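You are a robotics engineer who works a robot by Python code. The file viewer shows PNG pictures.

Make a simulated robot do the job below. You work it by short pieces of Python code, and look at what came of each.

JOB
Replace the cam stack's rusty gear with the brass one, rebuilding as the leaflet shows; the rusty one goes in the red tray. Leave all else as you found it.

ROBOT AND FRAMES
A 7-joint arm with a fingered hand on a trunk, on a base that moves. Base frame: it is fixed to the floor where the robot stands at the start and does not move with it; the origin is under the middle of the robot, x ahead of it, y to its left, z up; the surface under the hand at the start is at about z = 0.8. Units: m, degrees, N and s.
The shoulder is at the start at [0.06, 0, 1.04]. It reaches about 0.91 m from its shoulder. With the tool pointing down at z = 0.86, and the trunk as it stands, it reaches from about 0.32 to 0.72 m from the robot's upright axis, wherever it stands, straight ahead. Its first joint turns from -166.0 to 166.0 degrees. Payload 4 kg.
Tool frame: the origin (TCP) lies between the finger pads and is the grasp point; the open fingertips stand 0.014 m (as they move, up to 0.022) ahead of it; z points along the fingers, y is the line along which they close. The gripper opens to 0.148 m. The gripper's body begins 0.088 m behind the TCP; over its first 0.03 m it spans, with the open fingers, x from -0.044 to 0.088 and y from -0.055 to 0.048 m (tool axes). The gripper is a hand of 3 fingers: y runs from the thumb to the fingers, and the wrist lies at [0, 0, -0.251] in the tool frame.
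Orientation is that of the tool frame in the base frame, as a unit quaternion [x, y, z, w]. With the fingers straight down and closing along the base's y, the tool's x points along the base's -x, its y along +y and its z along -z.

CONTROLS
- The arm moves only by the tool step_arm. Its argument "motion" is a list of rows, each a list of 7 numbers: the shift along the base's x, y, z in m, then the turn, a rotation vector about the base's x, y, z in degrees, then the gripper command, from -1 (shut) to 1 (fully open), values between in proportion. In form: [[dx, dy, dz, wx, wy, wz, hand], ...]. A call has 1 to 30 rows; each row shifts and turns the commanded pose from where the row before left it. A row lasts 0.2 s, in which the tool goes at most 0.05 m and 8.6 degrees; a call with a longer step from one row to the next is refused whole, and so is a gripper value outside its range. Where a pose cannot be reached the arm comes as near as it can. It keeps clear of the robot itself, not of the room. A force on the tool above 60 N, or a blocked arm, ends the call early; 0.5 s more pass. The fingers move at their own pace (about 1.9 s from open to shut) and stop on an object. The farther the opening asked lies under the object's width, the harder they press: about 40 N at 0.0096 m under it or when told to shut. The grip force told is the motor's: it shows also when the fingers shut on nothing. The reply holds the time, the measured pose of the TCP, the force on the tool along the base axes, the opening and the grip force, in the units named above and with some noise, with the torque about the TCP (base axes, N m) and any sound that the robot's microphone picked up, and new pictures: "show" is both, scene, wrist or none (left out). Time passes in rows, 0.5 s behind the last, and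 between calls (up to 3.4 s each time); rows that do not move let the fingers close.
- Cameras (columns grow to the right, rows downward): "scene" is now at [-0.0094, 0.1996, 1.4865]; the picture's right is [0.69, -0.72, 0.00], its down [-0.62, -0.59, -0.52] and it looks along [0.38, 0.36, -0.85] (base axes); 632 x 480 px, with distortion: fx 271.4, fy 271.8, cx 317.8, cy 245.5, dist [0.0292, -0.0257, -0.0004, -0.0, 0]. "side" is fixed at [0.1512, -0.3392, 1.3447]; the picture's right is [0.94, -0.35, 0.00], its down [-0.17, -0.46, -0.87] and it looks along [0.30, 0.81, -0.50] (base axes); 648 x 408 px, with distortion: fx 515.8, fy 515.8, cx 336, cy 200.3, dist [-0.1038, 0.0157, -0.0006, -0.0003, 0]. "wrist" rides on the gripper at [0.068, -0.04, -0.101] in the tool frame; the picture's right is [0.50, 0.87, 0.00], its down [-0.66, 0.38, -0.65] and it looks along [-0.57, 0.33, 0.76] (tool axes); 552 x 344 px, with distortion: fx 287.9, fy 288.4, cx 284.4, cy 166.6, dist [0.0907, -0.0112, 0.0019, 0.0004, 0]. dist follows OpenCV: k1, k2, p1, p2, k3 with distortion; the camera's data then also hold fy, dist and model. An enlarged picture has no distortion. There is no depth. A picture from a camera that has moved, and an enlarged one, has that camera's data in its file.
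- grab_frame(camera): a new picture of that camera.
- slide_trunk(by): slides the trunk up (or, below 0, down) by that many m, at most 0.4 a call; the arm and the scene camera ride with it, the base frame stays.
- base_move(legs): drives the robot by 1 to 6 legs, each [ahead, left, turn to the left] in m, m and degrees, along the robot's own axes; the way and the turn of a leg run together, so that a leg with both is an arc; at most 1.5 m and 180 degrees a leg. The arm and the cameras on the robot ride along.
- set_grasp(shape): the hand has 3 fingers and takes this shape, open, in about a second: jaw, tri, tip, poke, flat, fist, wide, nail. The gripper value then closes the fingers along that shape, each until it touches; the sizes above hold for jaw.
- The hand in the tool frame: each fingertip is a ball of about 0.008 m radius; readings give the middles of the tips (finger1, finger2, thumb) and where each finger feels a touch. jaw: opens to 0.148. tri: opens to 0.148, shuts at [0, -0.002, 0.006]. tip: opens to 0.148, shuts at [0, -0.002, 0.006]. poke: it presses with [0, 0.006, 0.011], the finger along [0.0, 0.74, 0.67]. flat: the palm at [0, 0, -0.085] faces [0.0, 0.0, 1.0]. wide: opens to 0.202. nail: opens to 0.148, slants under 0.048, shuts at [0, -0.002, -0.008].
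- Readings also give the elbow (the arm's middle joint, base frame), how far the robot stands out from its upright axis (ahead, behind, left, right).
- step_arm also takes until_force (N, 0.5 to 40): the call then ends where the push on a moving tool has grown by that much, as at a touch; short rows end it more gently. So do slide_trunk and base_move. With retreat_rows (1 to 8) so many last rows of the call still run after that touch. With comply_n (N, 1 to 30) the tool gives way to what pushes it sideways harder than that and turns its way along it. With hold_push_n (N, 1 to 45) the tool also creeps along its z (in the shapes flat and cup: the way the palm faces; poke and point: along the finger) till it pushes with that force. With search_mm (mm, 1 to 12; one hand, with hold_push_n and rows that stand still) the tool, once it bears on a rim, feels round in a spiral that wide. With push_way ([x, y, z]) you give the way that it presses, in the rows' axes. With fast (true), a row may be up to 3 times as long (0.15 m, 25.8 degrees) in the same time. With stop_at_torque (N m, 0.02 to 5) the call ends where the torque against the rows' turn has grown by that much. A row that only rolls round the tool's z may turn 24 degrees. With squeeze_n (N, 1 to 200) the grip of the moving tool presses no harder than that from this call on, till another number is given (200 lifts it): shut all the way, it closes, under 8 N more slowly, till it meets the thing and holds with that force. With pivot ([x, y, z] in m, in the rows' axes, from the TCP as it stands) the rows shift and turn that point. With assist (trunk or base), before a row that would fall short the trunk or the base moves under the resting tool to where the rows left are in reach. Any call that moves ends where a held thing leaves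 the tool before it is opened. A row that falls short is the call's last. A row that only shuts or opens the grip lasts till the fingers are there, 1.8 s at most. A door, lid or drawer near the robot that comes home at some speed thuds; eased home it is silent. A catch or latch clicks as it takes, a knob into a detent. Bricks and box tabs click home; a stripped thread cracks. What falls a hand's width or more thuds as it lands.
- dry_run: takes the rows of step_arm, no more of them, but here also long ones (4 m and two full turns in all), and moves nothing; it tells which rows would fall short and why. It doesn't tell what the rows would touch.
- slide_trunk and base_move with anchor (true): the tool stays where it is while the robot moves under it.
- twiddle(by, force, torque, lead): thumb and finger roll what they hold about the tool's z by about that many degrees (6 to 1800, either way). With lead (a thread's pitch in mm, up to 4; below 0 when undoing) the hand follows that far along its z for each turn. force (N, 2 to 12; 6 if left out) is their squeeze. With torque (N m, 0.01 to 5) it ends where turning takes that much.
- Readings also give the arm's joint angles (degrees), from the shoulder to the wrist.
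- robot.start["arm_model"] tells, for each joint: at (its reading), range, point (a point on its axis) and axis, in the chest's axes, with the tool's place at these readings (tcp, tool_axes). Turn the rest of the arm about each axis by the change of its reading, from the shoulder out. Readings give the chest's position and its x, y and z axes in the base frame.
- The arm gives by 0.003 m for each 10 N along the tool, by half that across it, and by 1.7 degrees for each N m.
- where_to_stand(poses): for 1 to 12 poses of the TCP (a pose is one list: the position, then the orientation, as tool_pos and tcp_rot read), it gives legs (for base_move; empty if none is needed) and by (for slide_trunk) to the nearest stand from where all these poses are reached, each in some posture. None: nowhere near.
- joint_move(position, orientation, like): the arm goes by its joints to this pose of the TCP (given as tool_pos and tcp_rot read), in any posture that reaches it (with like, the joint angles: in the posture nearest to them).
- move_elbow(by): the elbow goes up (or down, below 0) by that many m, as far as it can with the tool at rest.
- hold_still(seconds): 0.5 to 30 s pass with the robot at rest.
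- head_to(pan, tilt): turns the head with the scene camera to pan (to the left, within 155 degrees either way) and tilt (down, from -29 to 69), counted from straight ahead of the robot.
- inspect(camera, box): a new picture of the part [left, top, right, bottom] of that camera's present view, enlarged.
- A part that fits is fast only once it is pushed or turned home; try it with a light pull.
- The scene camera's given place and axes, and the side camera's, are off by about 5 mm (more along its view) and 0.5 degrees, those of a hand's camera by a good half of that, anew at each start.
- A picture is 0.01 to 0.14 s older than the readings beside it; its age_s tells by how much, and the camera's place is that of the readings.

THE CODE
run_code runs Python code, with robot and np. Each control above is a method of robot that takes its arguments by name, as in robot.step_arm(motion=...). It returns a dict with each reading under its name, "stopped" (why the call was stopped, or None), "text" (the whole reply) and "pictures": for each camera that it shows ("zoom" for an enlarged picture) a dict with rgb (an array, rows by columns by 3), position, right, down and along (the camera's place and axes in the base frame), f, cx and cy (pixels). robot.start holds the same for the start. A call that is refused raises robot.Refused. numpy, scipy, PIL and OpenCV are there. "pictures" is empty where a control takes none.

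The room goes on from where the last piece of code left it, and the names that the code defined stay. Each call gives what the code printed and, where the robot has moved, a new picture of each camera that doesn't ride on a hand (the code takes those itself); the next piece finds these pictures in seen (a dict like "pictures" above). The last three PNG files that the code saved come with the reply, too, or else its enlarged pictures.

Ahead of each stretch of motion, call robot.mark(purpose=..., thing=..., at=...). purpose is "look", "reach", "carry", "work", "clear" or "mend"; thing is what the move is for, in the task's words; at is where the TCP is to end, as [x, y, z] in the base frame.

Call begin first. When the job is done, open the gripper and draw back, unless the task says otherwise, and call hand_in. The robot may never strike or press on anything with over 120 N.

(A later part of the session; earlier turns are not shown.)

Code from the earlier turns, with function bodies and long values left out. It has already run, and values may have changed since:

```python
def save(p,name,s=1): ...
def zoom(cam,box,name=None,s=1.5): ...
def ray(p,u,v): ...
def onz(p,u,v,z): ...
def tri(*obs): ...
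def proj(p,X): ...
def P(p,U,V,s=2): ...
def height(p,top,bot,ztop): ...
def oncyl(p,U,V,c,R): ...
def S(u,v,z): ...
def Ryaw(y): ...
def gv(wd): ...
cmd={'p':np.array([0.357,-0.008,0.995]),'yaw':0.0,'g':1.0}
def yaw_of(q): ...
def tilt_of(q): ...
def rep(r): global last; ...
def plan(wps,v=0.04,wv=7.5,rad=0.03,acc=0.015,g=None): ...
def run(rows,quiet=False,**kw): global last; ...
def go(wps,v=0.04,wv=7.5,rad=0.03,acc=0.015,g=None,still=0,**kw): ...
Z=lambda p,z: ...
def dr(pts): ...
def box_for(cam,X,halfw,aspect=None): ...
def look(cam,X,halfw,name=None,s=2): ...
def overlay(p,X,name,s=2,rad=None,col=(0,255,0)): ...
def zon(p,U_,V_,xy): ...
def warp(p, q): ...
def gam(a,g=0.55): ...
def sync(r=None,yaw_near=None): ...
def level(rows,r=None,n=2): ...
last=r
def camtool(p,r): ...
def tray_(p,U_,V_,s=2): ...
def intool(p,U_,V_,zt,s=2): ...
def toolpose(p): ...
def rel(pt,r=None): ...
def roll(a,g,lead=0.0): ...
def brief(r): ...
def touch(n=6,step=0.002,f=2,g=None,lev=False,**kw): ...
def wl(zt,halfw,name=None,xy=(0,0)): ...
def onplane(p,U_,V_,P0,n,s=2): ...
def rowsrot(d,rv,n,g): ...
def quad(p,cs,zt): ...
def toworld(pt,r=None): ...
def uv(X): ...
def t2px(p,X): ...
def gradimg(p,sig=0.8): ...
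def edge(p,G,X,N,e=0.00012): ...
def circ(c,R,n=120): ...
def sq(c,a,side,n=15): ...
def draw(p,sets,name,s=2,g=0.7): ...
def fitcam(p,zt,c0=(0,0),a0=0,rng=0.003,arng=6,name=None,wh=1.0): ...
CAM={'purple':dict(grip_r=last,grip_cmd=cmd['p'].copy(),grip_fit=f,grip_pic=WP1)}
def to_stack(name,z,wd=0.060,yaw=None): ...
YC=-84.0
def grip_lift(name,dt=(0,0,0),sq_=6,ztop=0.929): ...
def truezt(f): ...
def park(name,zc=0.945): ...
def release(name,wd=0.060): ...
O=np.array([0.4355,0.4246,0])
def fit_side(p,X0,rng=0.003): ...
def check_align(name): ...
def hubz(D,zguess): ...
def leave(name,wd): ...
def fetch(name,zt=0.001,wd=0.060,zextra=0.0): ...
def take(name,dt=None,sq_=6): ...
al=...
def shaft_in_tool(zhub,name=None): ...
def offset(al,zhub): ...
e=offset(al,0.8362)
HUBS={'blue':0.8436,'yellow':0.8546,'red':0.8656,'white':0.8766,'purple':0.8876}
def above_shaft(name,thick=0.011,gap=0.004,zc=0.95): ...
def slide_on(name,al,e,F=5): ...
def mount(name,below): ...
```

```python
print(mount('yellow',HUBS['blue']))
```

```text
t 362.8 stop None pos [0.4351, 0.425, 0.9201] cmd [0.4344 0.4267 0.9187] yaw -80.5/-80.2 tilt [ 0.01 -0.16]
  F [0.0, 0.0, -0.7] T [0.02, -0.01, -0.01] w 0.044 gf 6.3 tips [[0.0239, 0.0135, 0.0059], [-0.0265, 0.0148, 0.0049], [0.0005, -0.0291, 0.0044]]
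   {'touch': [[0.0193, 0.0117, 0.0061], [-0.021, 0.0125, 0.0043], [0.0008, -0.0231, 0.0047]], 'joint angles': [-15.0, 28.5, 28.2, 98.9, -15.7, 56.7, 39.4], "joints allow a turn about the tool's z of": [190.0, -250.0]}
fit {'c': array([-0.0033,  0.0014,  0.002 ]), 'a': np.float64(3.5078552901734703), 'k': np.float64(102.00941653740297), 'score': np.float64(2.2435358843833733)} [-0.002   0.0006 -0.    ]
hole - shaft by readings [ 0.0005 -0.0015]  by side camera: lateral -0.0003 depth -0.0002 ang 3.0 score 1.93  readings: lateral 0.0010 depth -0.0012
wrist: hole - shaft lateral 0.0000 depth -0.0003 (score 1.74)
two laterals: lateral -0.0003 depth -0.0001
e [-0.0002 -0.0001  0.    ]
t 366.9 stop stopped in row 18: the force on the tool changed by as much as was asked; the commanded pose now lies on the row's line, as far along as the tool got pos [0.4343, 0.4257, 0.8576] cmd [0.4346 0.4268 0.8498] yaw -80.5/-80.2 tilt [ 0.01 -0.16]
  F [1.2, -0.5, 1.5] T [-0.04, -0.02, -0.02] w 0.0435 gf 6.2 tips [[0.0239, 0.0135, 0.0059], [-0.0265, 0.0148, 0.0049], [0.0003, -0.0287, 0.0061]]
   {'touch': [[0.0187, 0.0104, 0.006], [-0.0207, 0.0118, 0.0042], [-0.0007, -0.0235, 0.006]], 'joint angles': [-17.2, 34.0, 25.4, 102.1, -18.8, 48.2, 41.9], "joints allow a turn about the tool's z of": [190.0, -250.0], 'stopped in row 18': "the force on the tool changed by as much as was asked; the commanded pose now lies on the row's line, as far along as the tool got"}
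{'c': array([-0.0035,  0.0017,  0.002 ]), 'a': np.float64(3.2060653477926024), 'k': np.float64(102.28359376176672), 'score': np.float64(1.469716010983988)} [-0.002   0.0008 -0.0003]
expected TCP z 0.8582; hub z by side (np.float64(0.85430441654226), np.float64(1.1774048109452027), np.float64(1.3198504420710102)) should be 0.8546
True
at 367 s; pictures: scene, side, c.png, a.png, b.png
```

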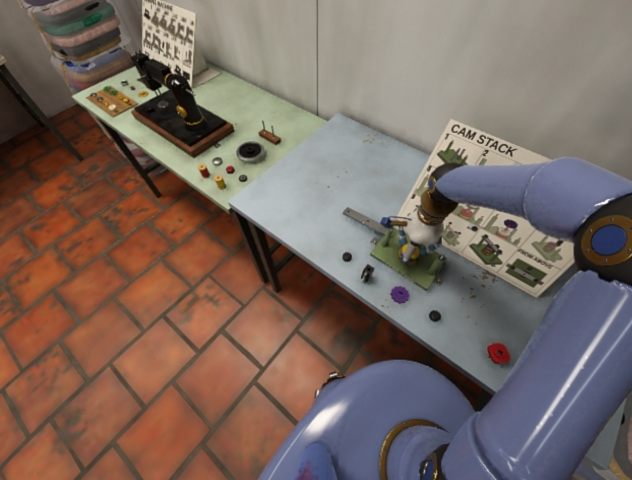

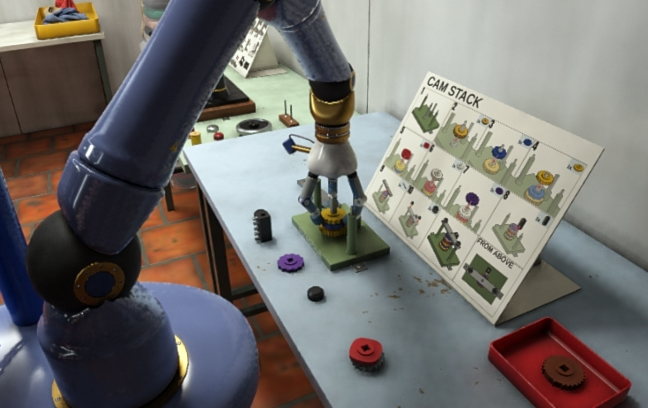

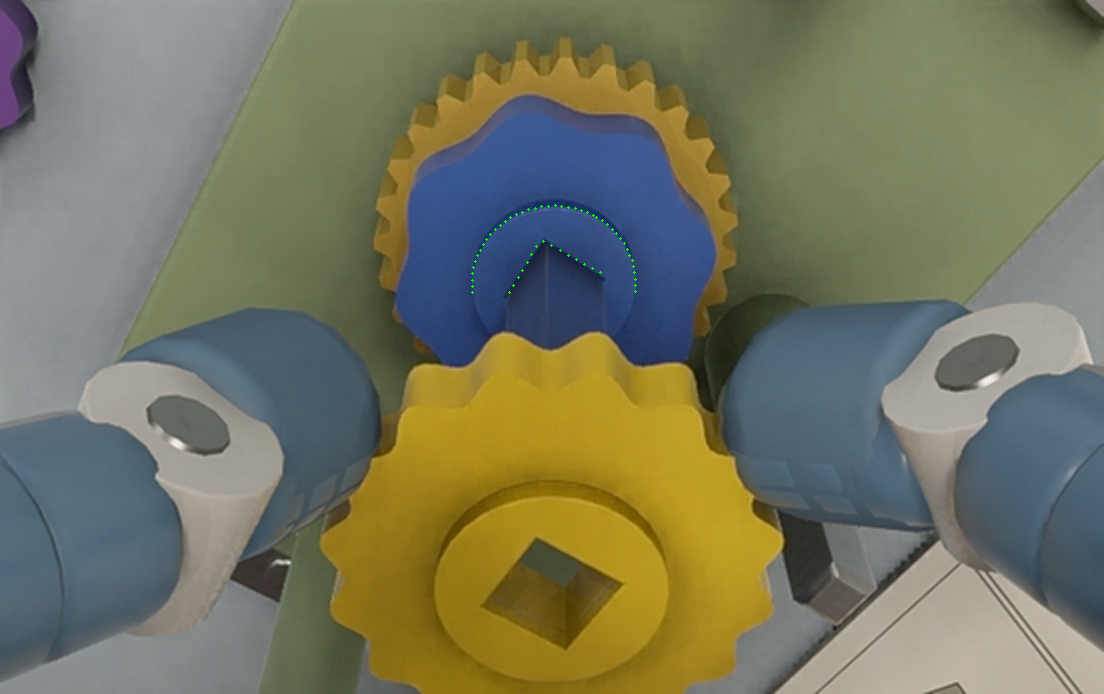

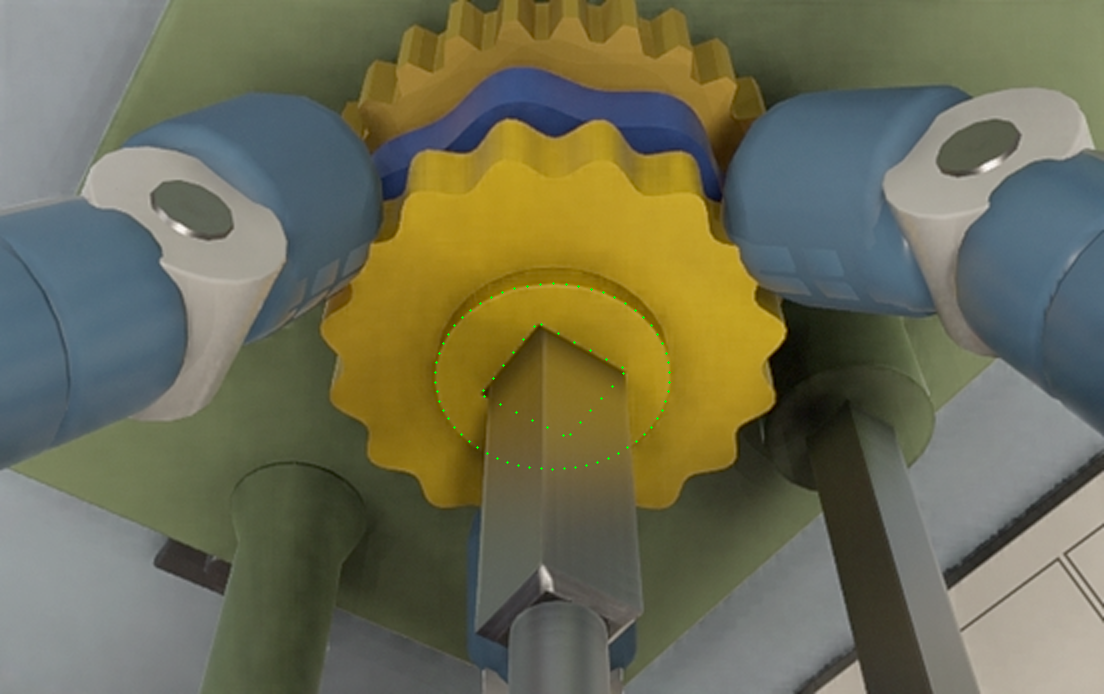

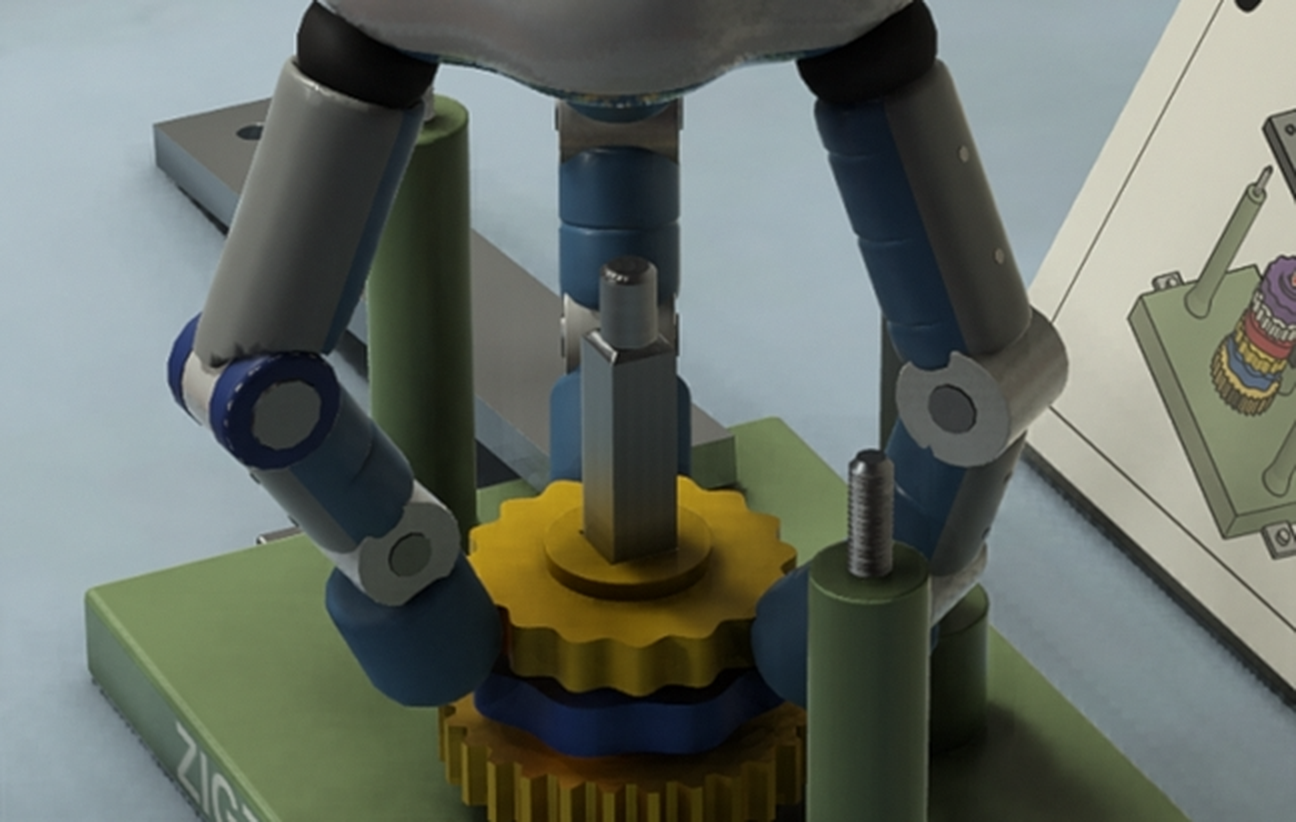

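```python
leave('yellow cam',0.060)
CAM['red']['pos'][2]=0.8213;print(CAM['red']['pos'])
f=fetch('red',0.0008)
```

```text
[0.3724 0.1268 0.8213]
t 371.5 stop None pos [0.3724, 0.1261, 0.8213] cmd [0.3724 0.1268 0.8221] yaw -83.7/-84.0 tilt [-0.23 -0.26]
  F [0.1, 0.2, 0.0] T [0.0, 0.03, -0.01] w 0.0602 gf 0.0 tips [[0.0332, 0.0191, 0.0054], [-0.0324, 0.0187, 0.0057], [0.0007, -0.0377, 0.0068]]
   {'joint angles': [14.4, 18.4, 11.4, 135.9, -8.6, 26.5, -2.2], "joints allow a turn about the tool's z of": [240.0, -220.0]}
{'c': array([-0.0006, -0.0002,  0.002 ]), 'a': np.float64(1.4482604877481244), 'k': np.float64(100.93788635140737), 'score': np.float64(1.898591117786413)} [-0.     -0.0005  0.001 ]
at 372 s; pictures: scene, side, a.png
```

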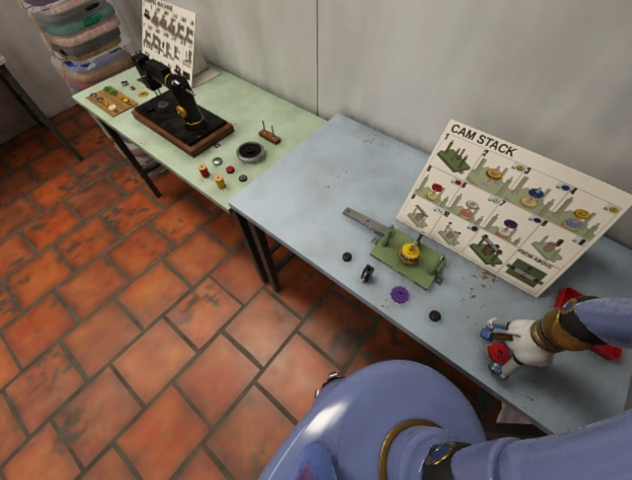

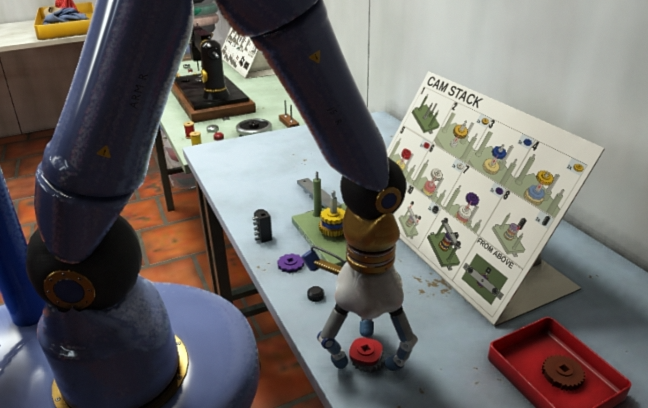

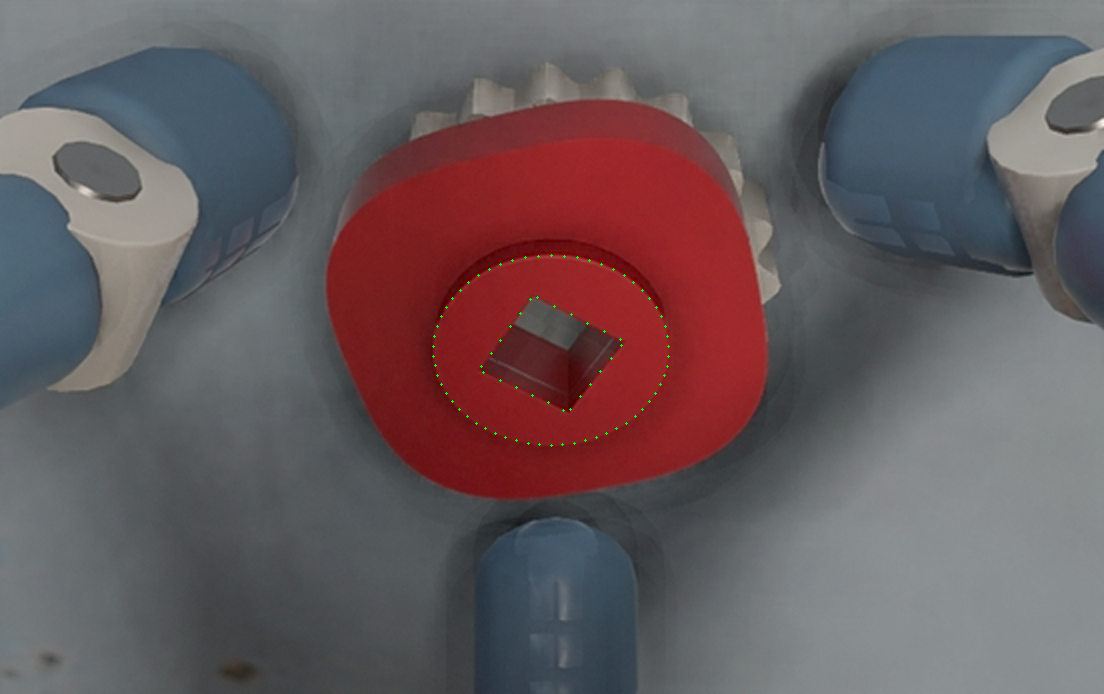

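```python
import inspect as _i
ok=take('red');print(ok)
```

```text
t 372.9 stop None pos [0.3726, 0.126, 0.8216] cmd [0.3724 0.1268 0.8221] yaw -83.7/-84.0 tilt [-0.07 -0.25]
  F [0.4, -0.6, 0.2] T [0.0, 0.01, 0.02] w 0.0433 gf 5.7 tips [[0.0242, 0.0146, 0.0052], [-0.0244, 0.0142, 0.0053], [0.0005, -0.029, 0.0059]]
   {'mean force': [0.04, 0.07, 0.16], 'touch': [[0.0206, 0.0131, 0.0063], [-0.0204, 0.0103, 0.0047], [0.0008, -0.0234, 0.0062]], 'joint angles': [14.5, 18.4, 11.4, 135.9, -8.6, 26.5, -2.2], "joints allow a turn about the tool's z of": [240.0, -220.0]}
gripped {'c': array([-0.0014,  0.0007,  0.002 ]), 'a': np.float64(2.782460185044303), 'k': np.float64(100.74728340400091), 'score': np.float64(1.9036232911391928)} [-0.0009  0.0004  0.0012]
True
at 373 s; pictures: scene, side, c.png
```

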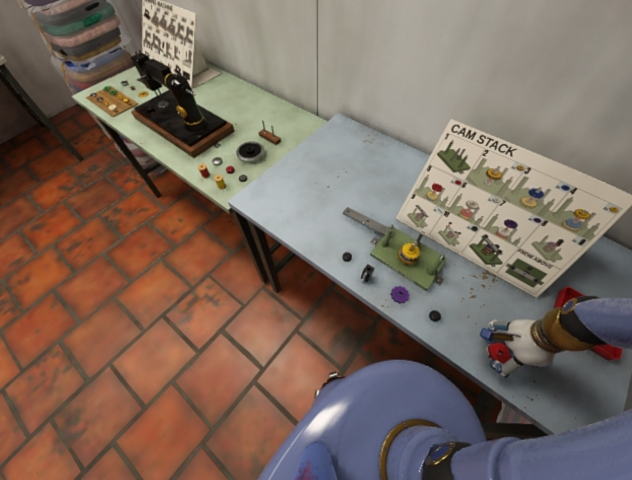

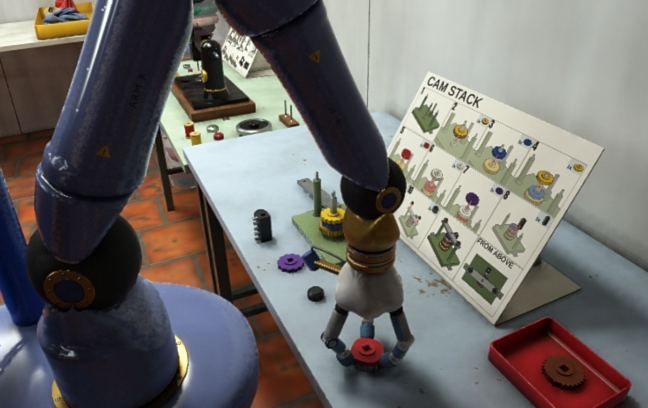

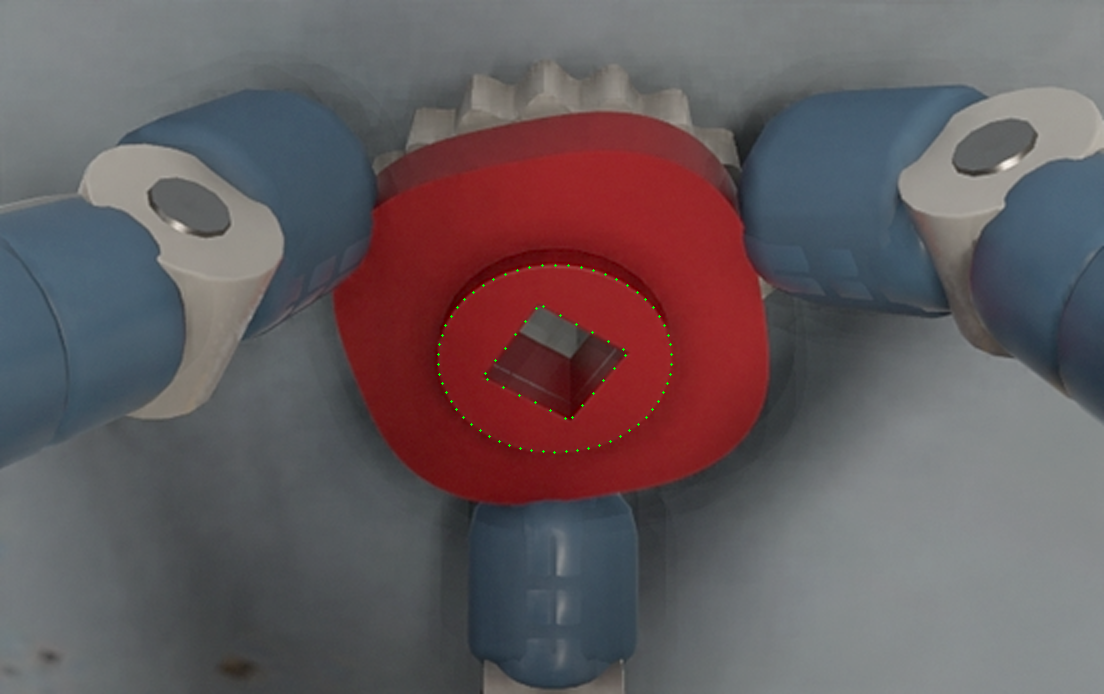

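```python
ok=mount('red',HUBS['yellow']);print(ok)
```

```text
t 376.6 stop None pos [0.4347, 0.4268, 0.9211] cmd [0.435  0.4254 0.9196] yaw -81.5/-81.5 tilt [-0.16 -0.01]
  F [-0.2, -0.3, -1.5] T [0.0, 0.0, -0.03] w 0.0421 gf 6.4 tips [[0.0242, 0.0163, 0.0062], [-0.025, 0.0153, 0.0058], [-0.001, -0.0276, 0.0058]]
   {'touch': [[0.0195, 0.0129, 0.0057], [-0.0201, 0.0112, 0.0063], [0.0005, -0.0226, 0.0063]], 'joint angles': [-15.0, 28.5, 28.3, 98.8, -15.6, 56.9, 40.4], "joints allow a turn about the tool's z of": [190.0, -250.0]}
fit {'c': array([-0.0012,  0.0015,  0.002 ]), 'a': np.float64(2.392400860172997), 'k': np.float64(100.85112332428321), 'score': np.float64(1.8633882836365752)} [-0.0006  0.0012  0.0011]
hole - shaft by readings [0.0004 0.0018]  by side camera: lateral -0.0008 depth 0.0020 ang 0.1 score 1.91  readings: lateral -0.0002 depth 0.0018
wrist: hole - shaft lateral -0.0006 depth 0.0018 (score 1.87)
two laterals: lateral -0.0008 depth 0.0019
e [0.    0.002 0.   ]
t 380.2 stop stopped in row 16: the force on the tool changed by as much as was asked; the commanded pose now lies on the row's line, as far along as the tool got pos [0.433, 0.425, 0.8699] cmd [0.4349 0.4234 0.8619] yaw -81.4/-81.5 tilt [-0.16 -0.01]
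  F [-0.1, 1.5, 2.3] T [0.0, -0.02, 0.0] w 0.0424 gf 6.1 tips [[0.0242, 0.0163, 0.0062], [-0.0246, 0.015, 0.0057], [-0.001, -0.0276, 0.0058]]
   {'touch': [[0.0196, 0.0139, 0.0062], [-0.02, 0.0116, 0.0051], [-0.0004, -0.0222, 0.0062]], 'joint angles': [-16.4, 32.7, 26.0, 101.9, -18.0, 49.7, 42.2], "joints allow a turn about the tool's z of": [190.0, -250.0], 'stopped in row 16': "the force on the tool changed by as much as was asked; the commanded pose now lies on the row's line, as far along as the tool got"}
{'c': array([-0.0012,  0.0019,  0.002 ]), 'a': np.float64(3.4376677138674934), 'k': np.float64(100.93284818473137), 'score': np.float64(1.2404234155375014)} [-0.0006  0.0015  0.001 ]
expected TCP z 0.8703; hub z by side (np.float64(0.8654023689534931), np.float64(1.2992880777466365), np.float64(1.1008216504697843)) should be 0.8656
True
at 380 s; pictures: scene, side, c.png, a.png, b.png
```

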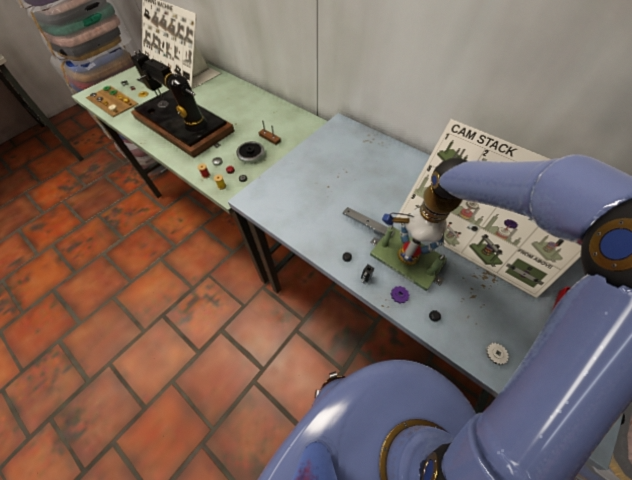

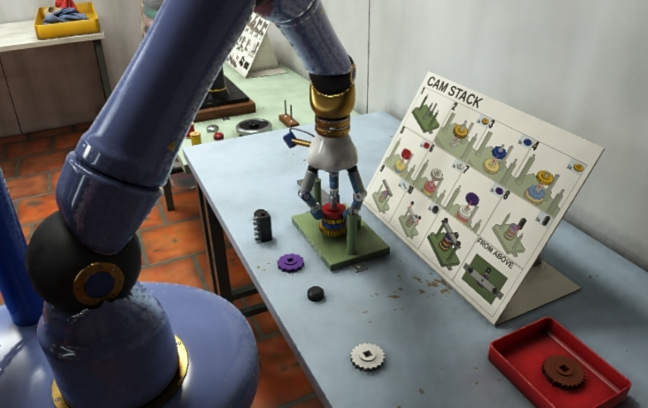

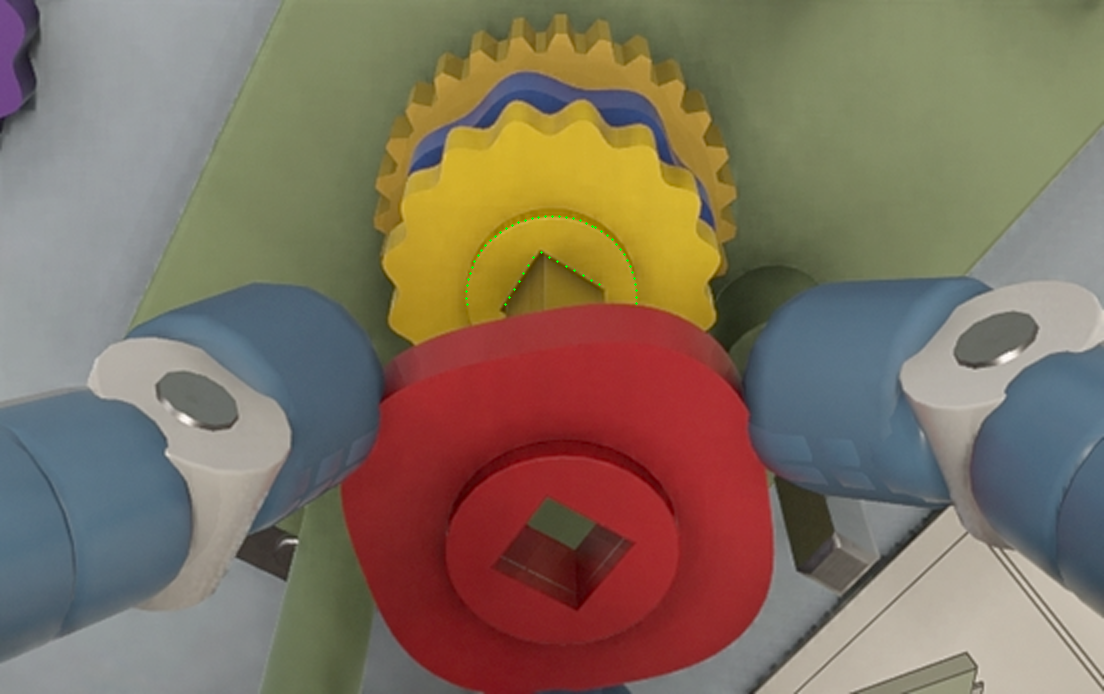

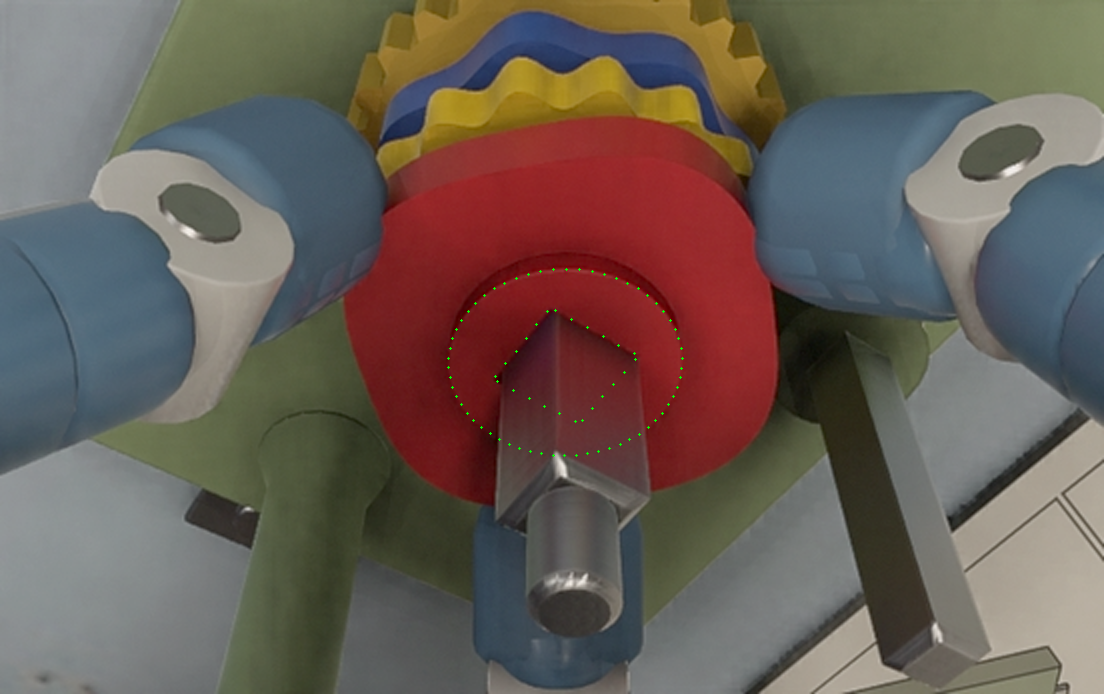

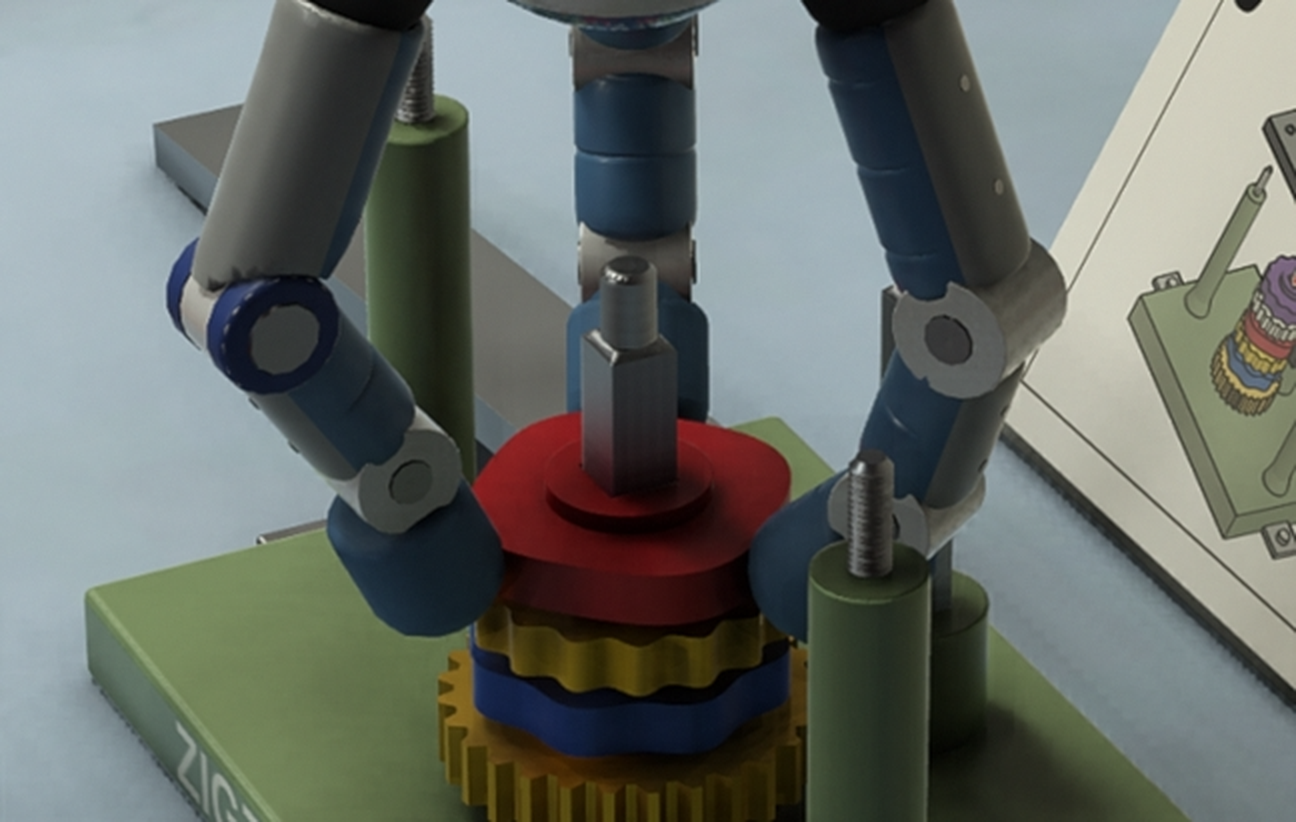

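```python
for n in ['white','purple']:
    for k in ['grip_r','up_r','rel_r']:
        r=CAM[n].get(k)
        if r: print(n,k,r['t'],r['tool_pos'],r['width'],r['gripper_force'],r['fingertips'],r.get('touch'))
    for k in ['grip_fit','up_fit','park_fit','rel_fit']:
        f=CAM[n].get(k)
        if f: print(n,k,truezt(f),round(f['a'],1),round(f['score'],2))
    print(n,CAM[n].get('park_p'),CAM[n].get('pos'),list(CAM[n].keys()))
tp=toworld(last['fingertips'][0]);print(tp)
look('side',tp+[-0.003,0,-0.002],18,'a.png')
zoom('wrist',[110,90,230,200],'b.png',2)
```

```text
white grip_r 251.1 [0.4358, 0.4243, 0.8848] 0.042 8.1 [[0.0267, 0.0146, 0.006], [-0.0245, 0.0147, 0.0051], [-0.0002, -0.0284, 0.006]] [[0.0204, 0.012, 0.0071], [-0.0182, 0.0127, 0.007], [0.0003, -0.023, 0.0073]]
white up_r 253.6 [0.4345, 0.426, 0.9323] 0.0412 7.8 [[0.0267, 0.0146, 0.006], [-0.0245, 0.0147, 0.0051], [-0.0002, -0.0284, 0.006]] [[0.0209, 0.0114, 0.007], [-0.0193, 0.0112, 0.0073], [0.0008, -0.0236, 0.0081]]
white rel_r 259.4 [0.4059, 0.129, 0.8237] 0.0659 0.0 [[0.0329, 0.0194, 0.0062], [-0.0324, 0.0184, 0.0068], [-0.0002, -0.0439, 0.006]] [None, None, [-0.0002, -0.0438, 0.0127]]
white grip_fit [0.0006 0.0004 0.0045] -0.1 1.57
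white up_fit [0.0008 0.0002 0.0042] 0.1 2.29
white park_fit [0.0031 0.0011 0.0024] -6.2 0.49
white rel_fit [-0.0027 -0.0005  0.0109] -12.4 0.19
white [0.4061 0.129  0.8233] [0.3721 0.126  0.8107] ['grip_r', 'grip_cmd', 'grip_fit', 'grip_pic', 'up_fit', 'up_pic', 'up_r', 'side', 'park_p', 'park_yaw', 'park_fit', 'park_pic', 'rel_fit', 'rel_pic', 'rel_r', 'pos']
purple grip_r 239.8 [0.4341, 0.4252, 0.8936] 0.0431 8.2 [[0.0247, 0.0138, 0.0063], [-0.0258, 0.0145, 0.0045], [-0.0009, -0.0285, 0.0043]] [[0.0201, 0.0123, 0.0053], [-0.0198, 0.0124, 0.0045], [-0.0007, -0.0219, 0.0049]]
purple up_r 241.6 [0.4335, 0.4238, 0.9283] 0.0431 8.1 [[0.0249, 0.0144, 0.0062], [-0.0244, 0.0141, 0.0043], [-0.0009, -0.0285, 0.0043]] [[0.0213, 0.0122, 0.0051], [-0.0194, 0.0136, 0.0049], [-0.0004, -0.0216, 0.0051]]
purple rel_r 246.7 [0.3353, 0.3764, 0.815] 0.0625 0.0 [[0.0362, 0.0204, 0.0058], [-0.0349, 0.0207, 0.0058], [-0.0003, -0.037, 0.0048]] [[0.0358, 0.0204, 0.0146], None, None]
purple grip_fit [-0.0008  0.0014  0.0026] 3.3 1.54
purple up_fit [-0.0006  0.0013  0.0023] 0.2 1.72
purple park_fit [-0.0007  0.0016  0.0023] 0.9 1.7
purple rel_fit [-0.0013  0.0012  0.0049] 0.1 1.74
purple [0.3355 0.3765 0.8149] None ['grip_r', 'grip_cmd', 'grip_fit', 'grip_pic', 'up_fit', 'up_pic', 'up_r', 'park_p', 'park_yaw', 'park_fit', 'park_pic', 'rel_fit', 'rel_pic', 'rel_r']
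[0.4455 0.4514 0.8637]
at 380 s; pictures: a.png, b.png
```

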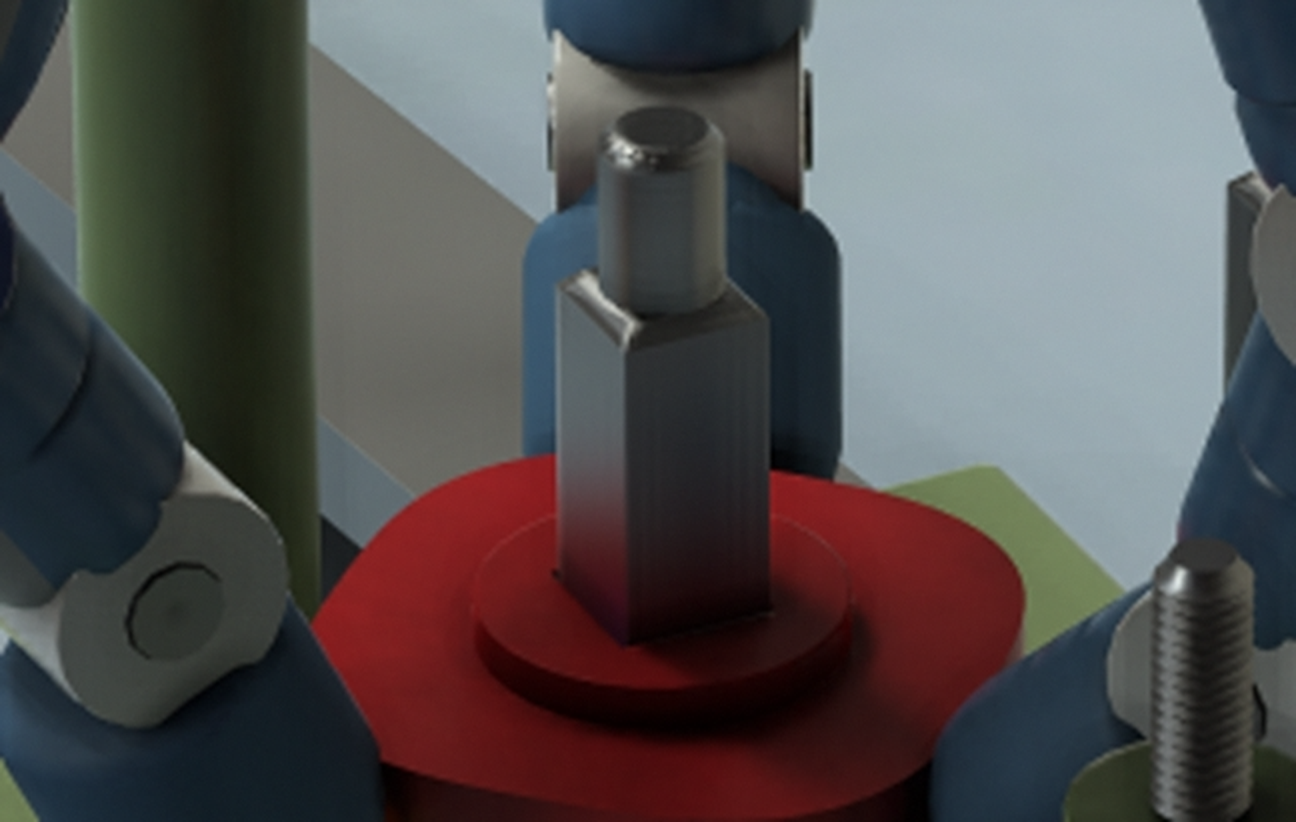

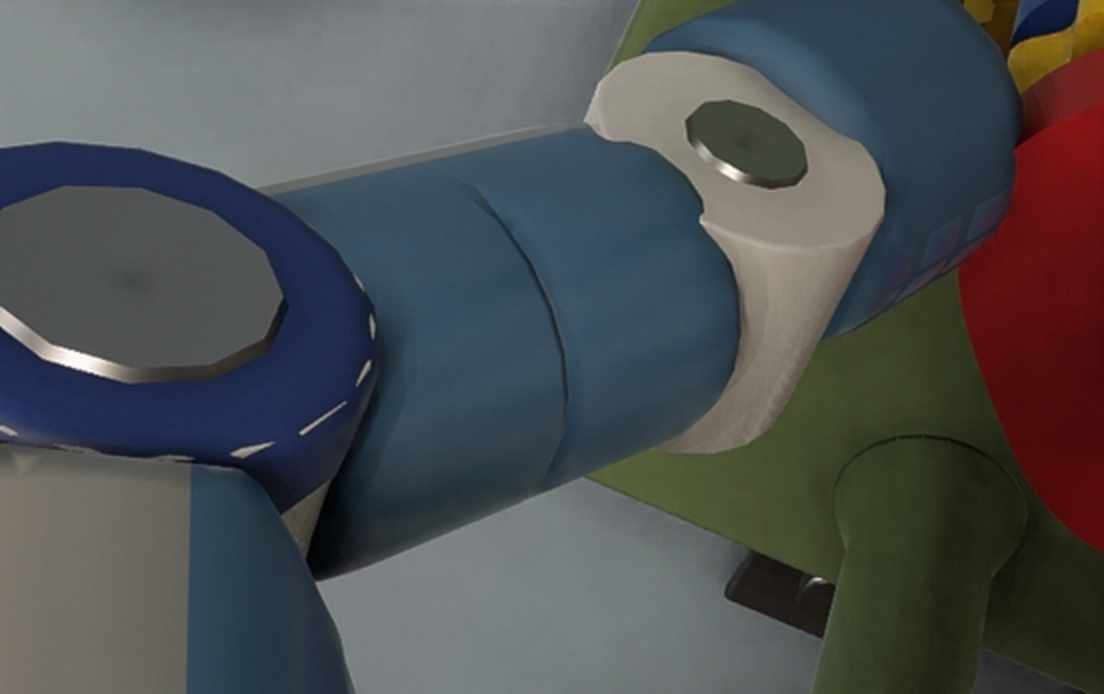

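```python
leave('red cam',0.060)
p0=cmd['p'].copy();X=CAM['white']['pos'];tg=Z(X,0.865)
robot.mark(purpose='reach',thing='white cam',at=[float(X[0]),float(X[1]),0.805])
g0=cmd['g']
r=go([(Z(p0,0.915),None,g0),(Z(p0,0.955),None,g0),(Z(tg,0.94),YC,0.6),(tg,YC,1.0)],rad=0.035,acc=0.012)
r=robot.set_grasp(shape='nail');last=r;cmd['g']=1.0;rep(r)
pic=wl(0.054,90,None);f=fitcam(pic,0.054,name='a.png',rng=0.005);print(f,truezt(f),toworld(f['c']))
D=look('side',Z(X,0.86),110,'b.png')
```

```text
t 385.1 stop None pos [0.3726, 0.1266, 0.865] cmd [0.3721 0.126  0.865 ] yaw -84.2/-84.0 tilt [-0.41  0.06]
  F [-0.2, -0.6, 0.3] T [0.0, 0.01, -0.02] w 0.14 gf 0.0 tips [[0.0698, 0.0413, 0.0051], [-0.0699, 0.0401, 0.0055], [0.0001, -0.0798, 0.0059]]
   {'joint angles': [16.8, 11.6, 13.4, 134.0, -4.7, 35.1, -5.8], "joints allow a turn about the tool's z of": [190.0, -220.0]}
t 386.0 stop None pos [0.3728, 0.1267, 0.8652] cmd [0.3721 0.126  0.865 ] yaw -84.0/-84.0 tilt [-0.24 -0.09]
  F [-0.1, -0.1, -0.4] T [0.0, -0.01, 0.0] w 0.1478 gf 0.0 tips [[0.0706, 0.0412, 0.0056], [-0.071, 0.0409, 0.0062], [-0.0003, -0.0817, 0.0061]]
   {'joint angles': [16.8, 11.6, 13.5, 134.1, -4.7, 35.1, -5.8]}
{'c': array([0.0004, 0.0004, 0.054 ]), 'a': np.float64(2.1152586048953124), 'k': np.float64(99.13672162464414), 'score': np.float64(2.3786964589737662)} [-0.0002  0.0007  0.0553] [0.3729 0.127  0.8112]
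at 386 s; pictures: scene, side, a.png, b.png
```

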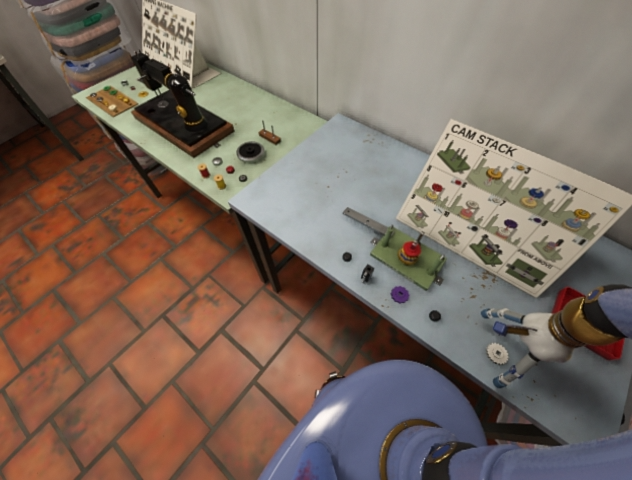

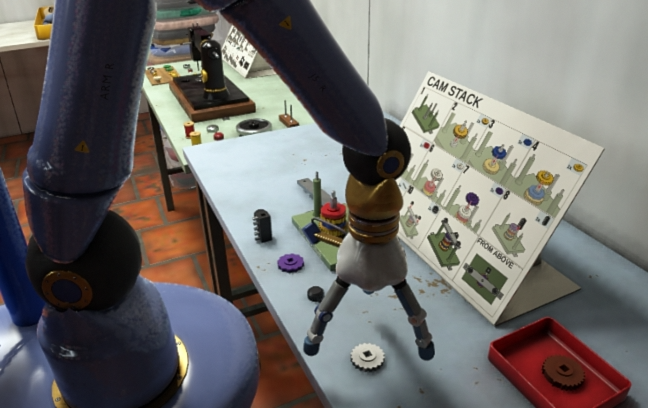

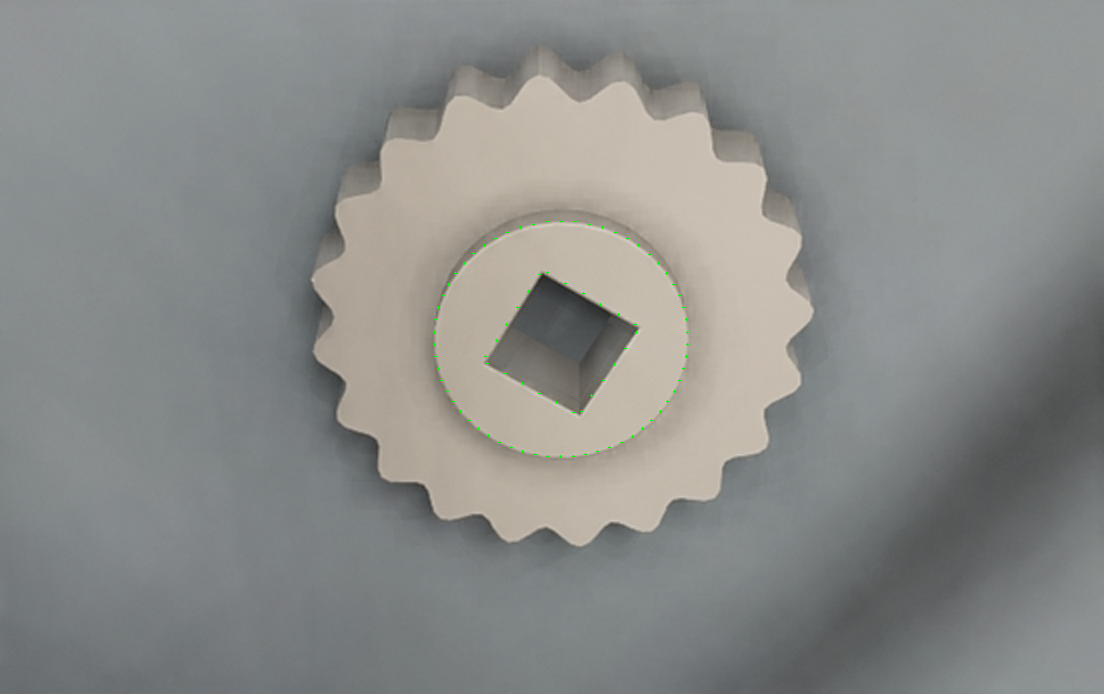

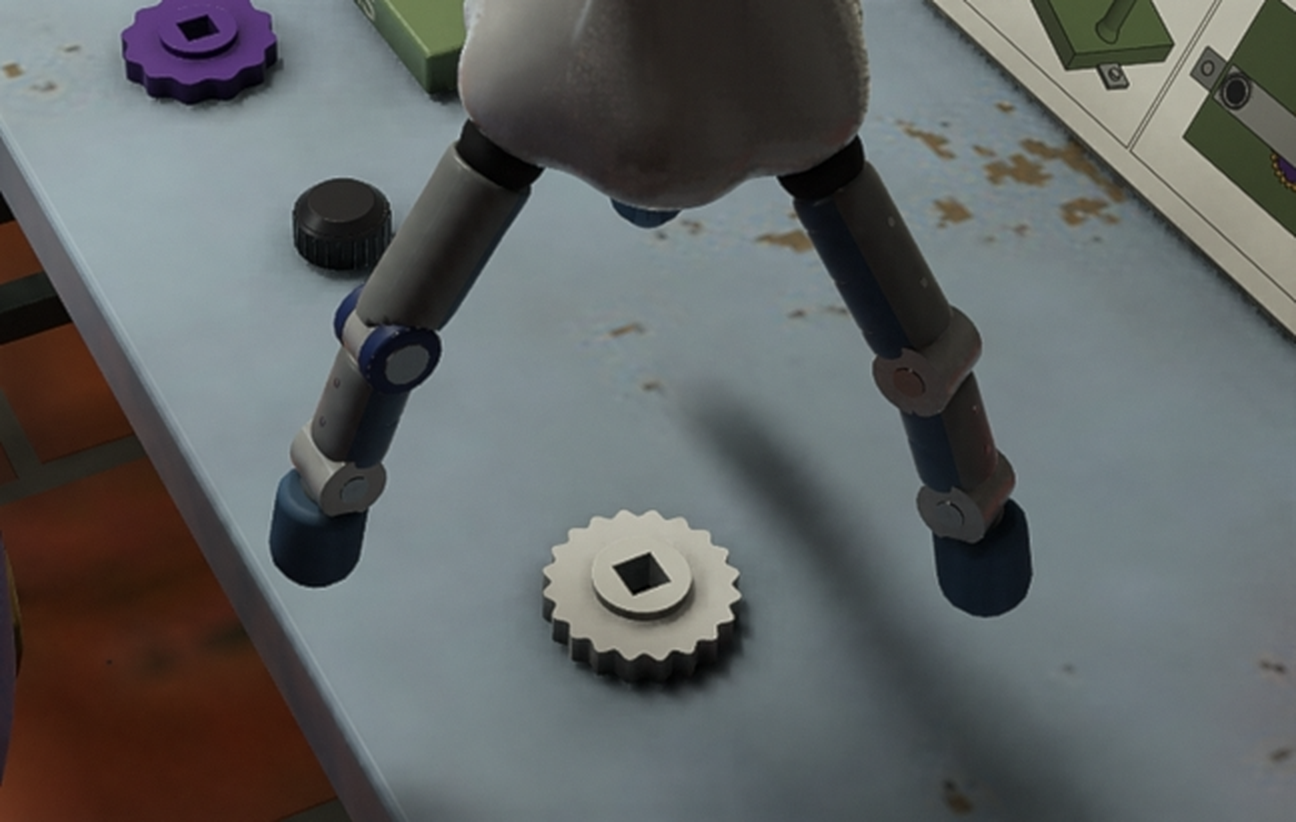

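```python
tg=Z(cmd['p']+rel([0.0,0.0005,0]),0.828)
r=go([(tg,YC-1.0)],v=0.007,acc=0.004,g=gv(0.052))
pic=wl(0.015,140,'a.png');D=look('side',Z(X,0.83),55,'b.png')
```

```text
t 387.9 stop None pos [0.3727, 0.1257, 0.8267] cmd [0.3726 0.1261 0.828 ] yaw -85.1/-85.0 tilt [-0.41  0.06]
  F [0.0, -0.4, 1.0] T [0.03, 0.04, 0.05] w 0.058 gf 0.0 tips [[0.0289, 0.0173, -0.0042], [-0.03, 0.0181, -0.0042], [-0.0005, -0.0348, -0.0024]]
   {'joint angles': [15.0, 17.7, 11.6, 135.4, -7.5, 27.8, -2.2], "joints allow a turn about the tool's z of": [240.0, -220.0]}
at 388 s; pictures: scene, side, a.png, b.png
```

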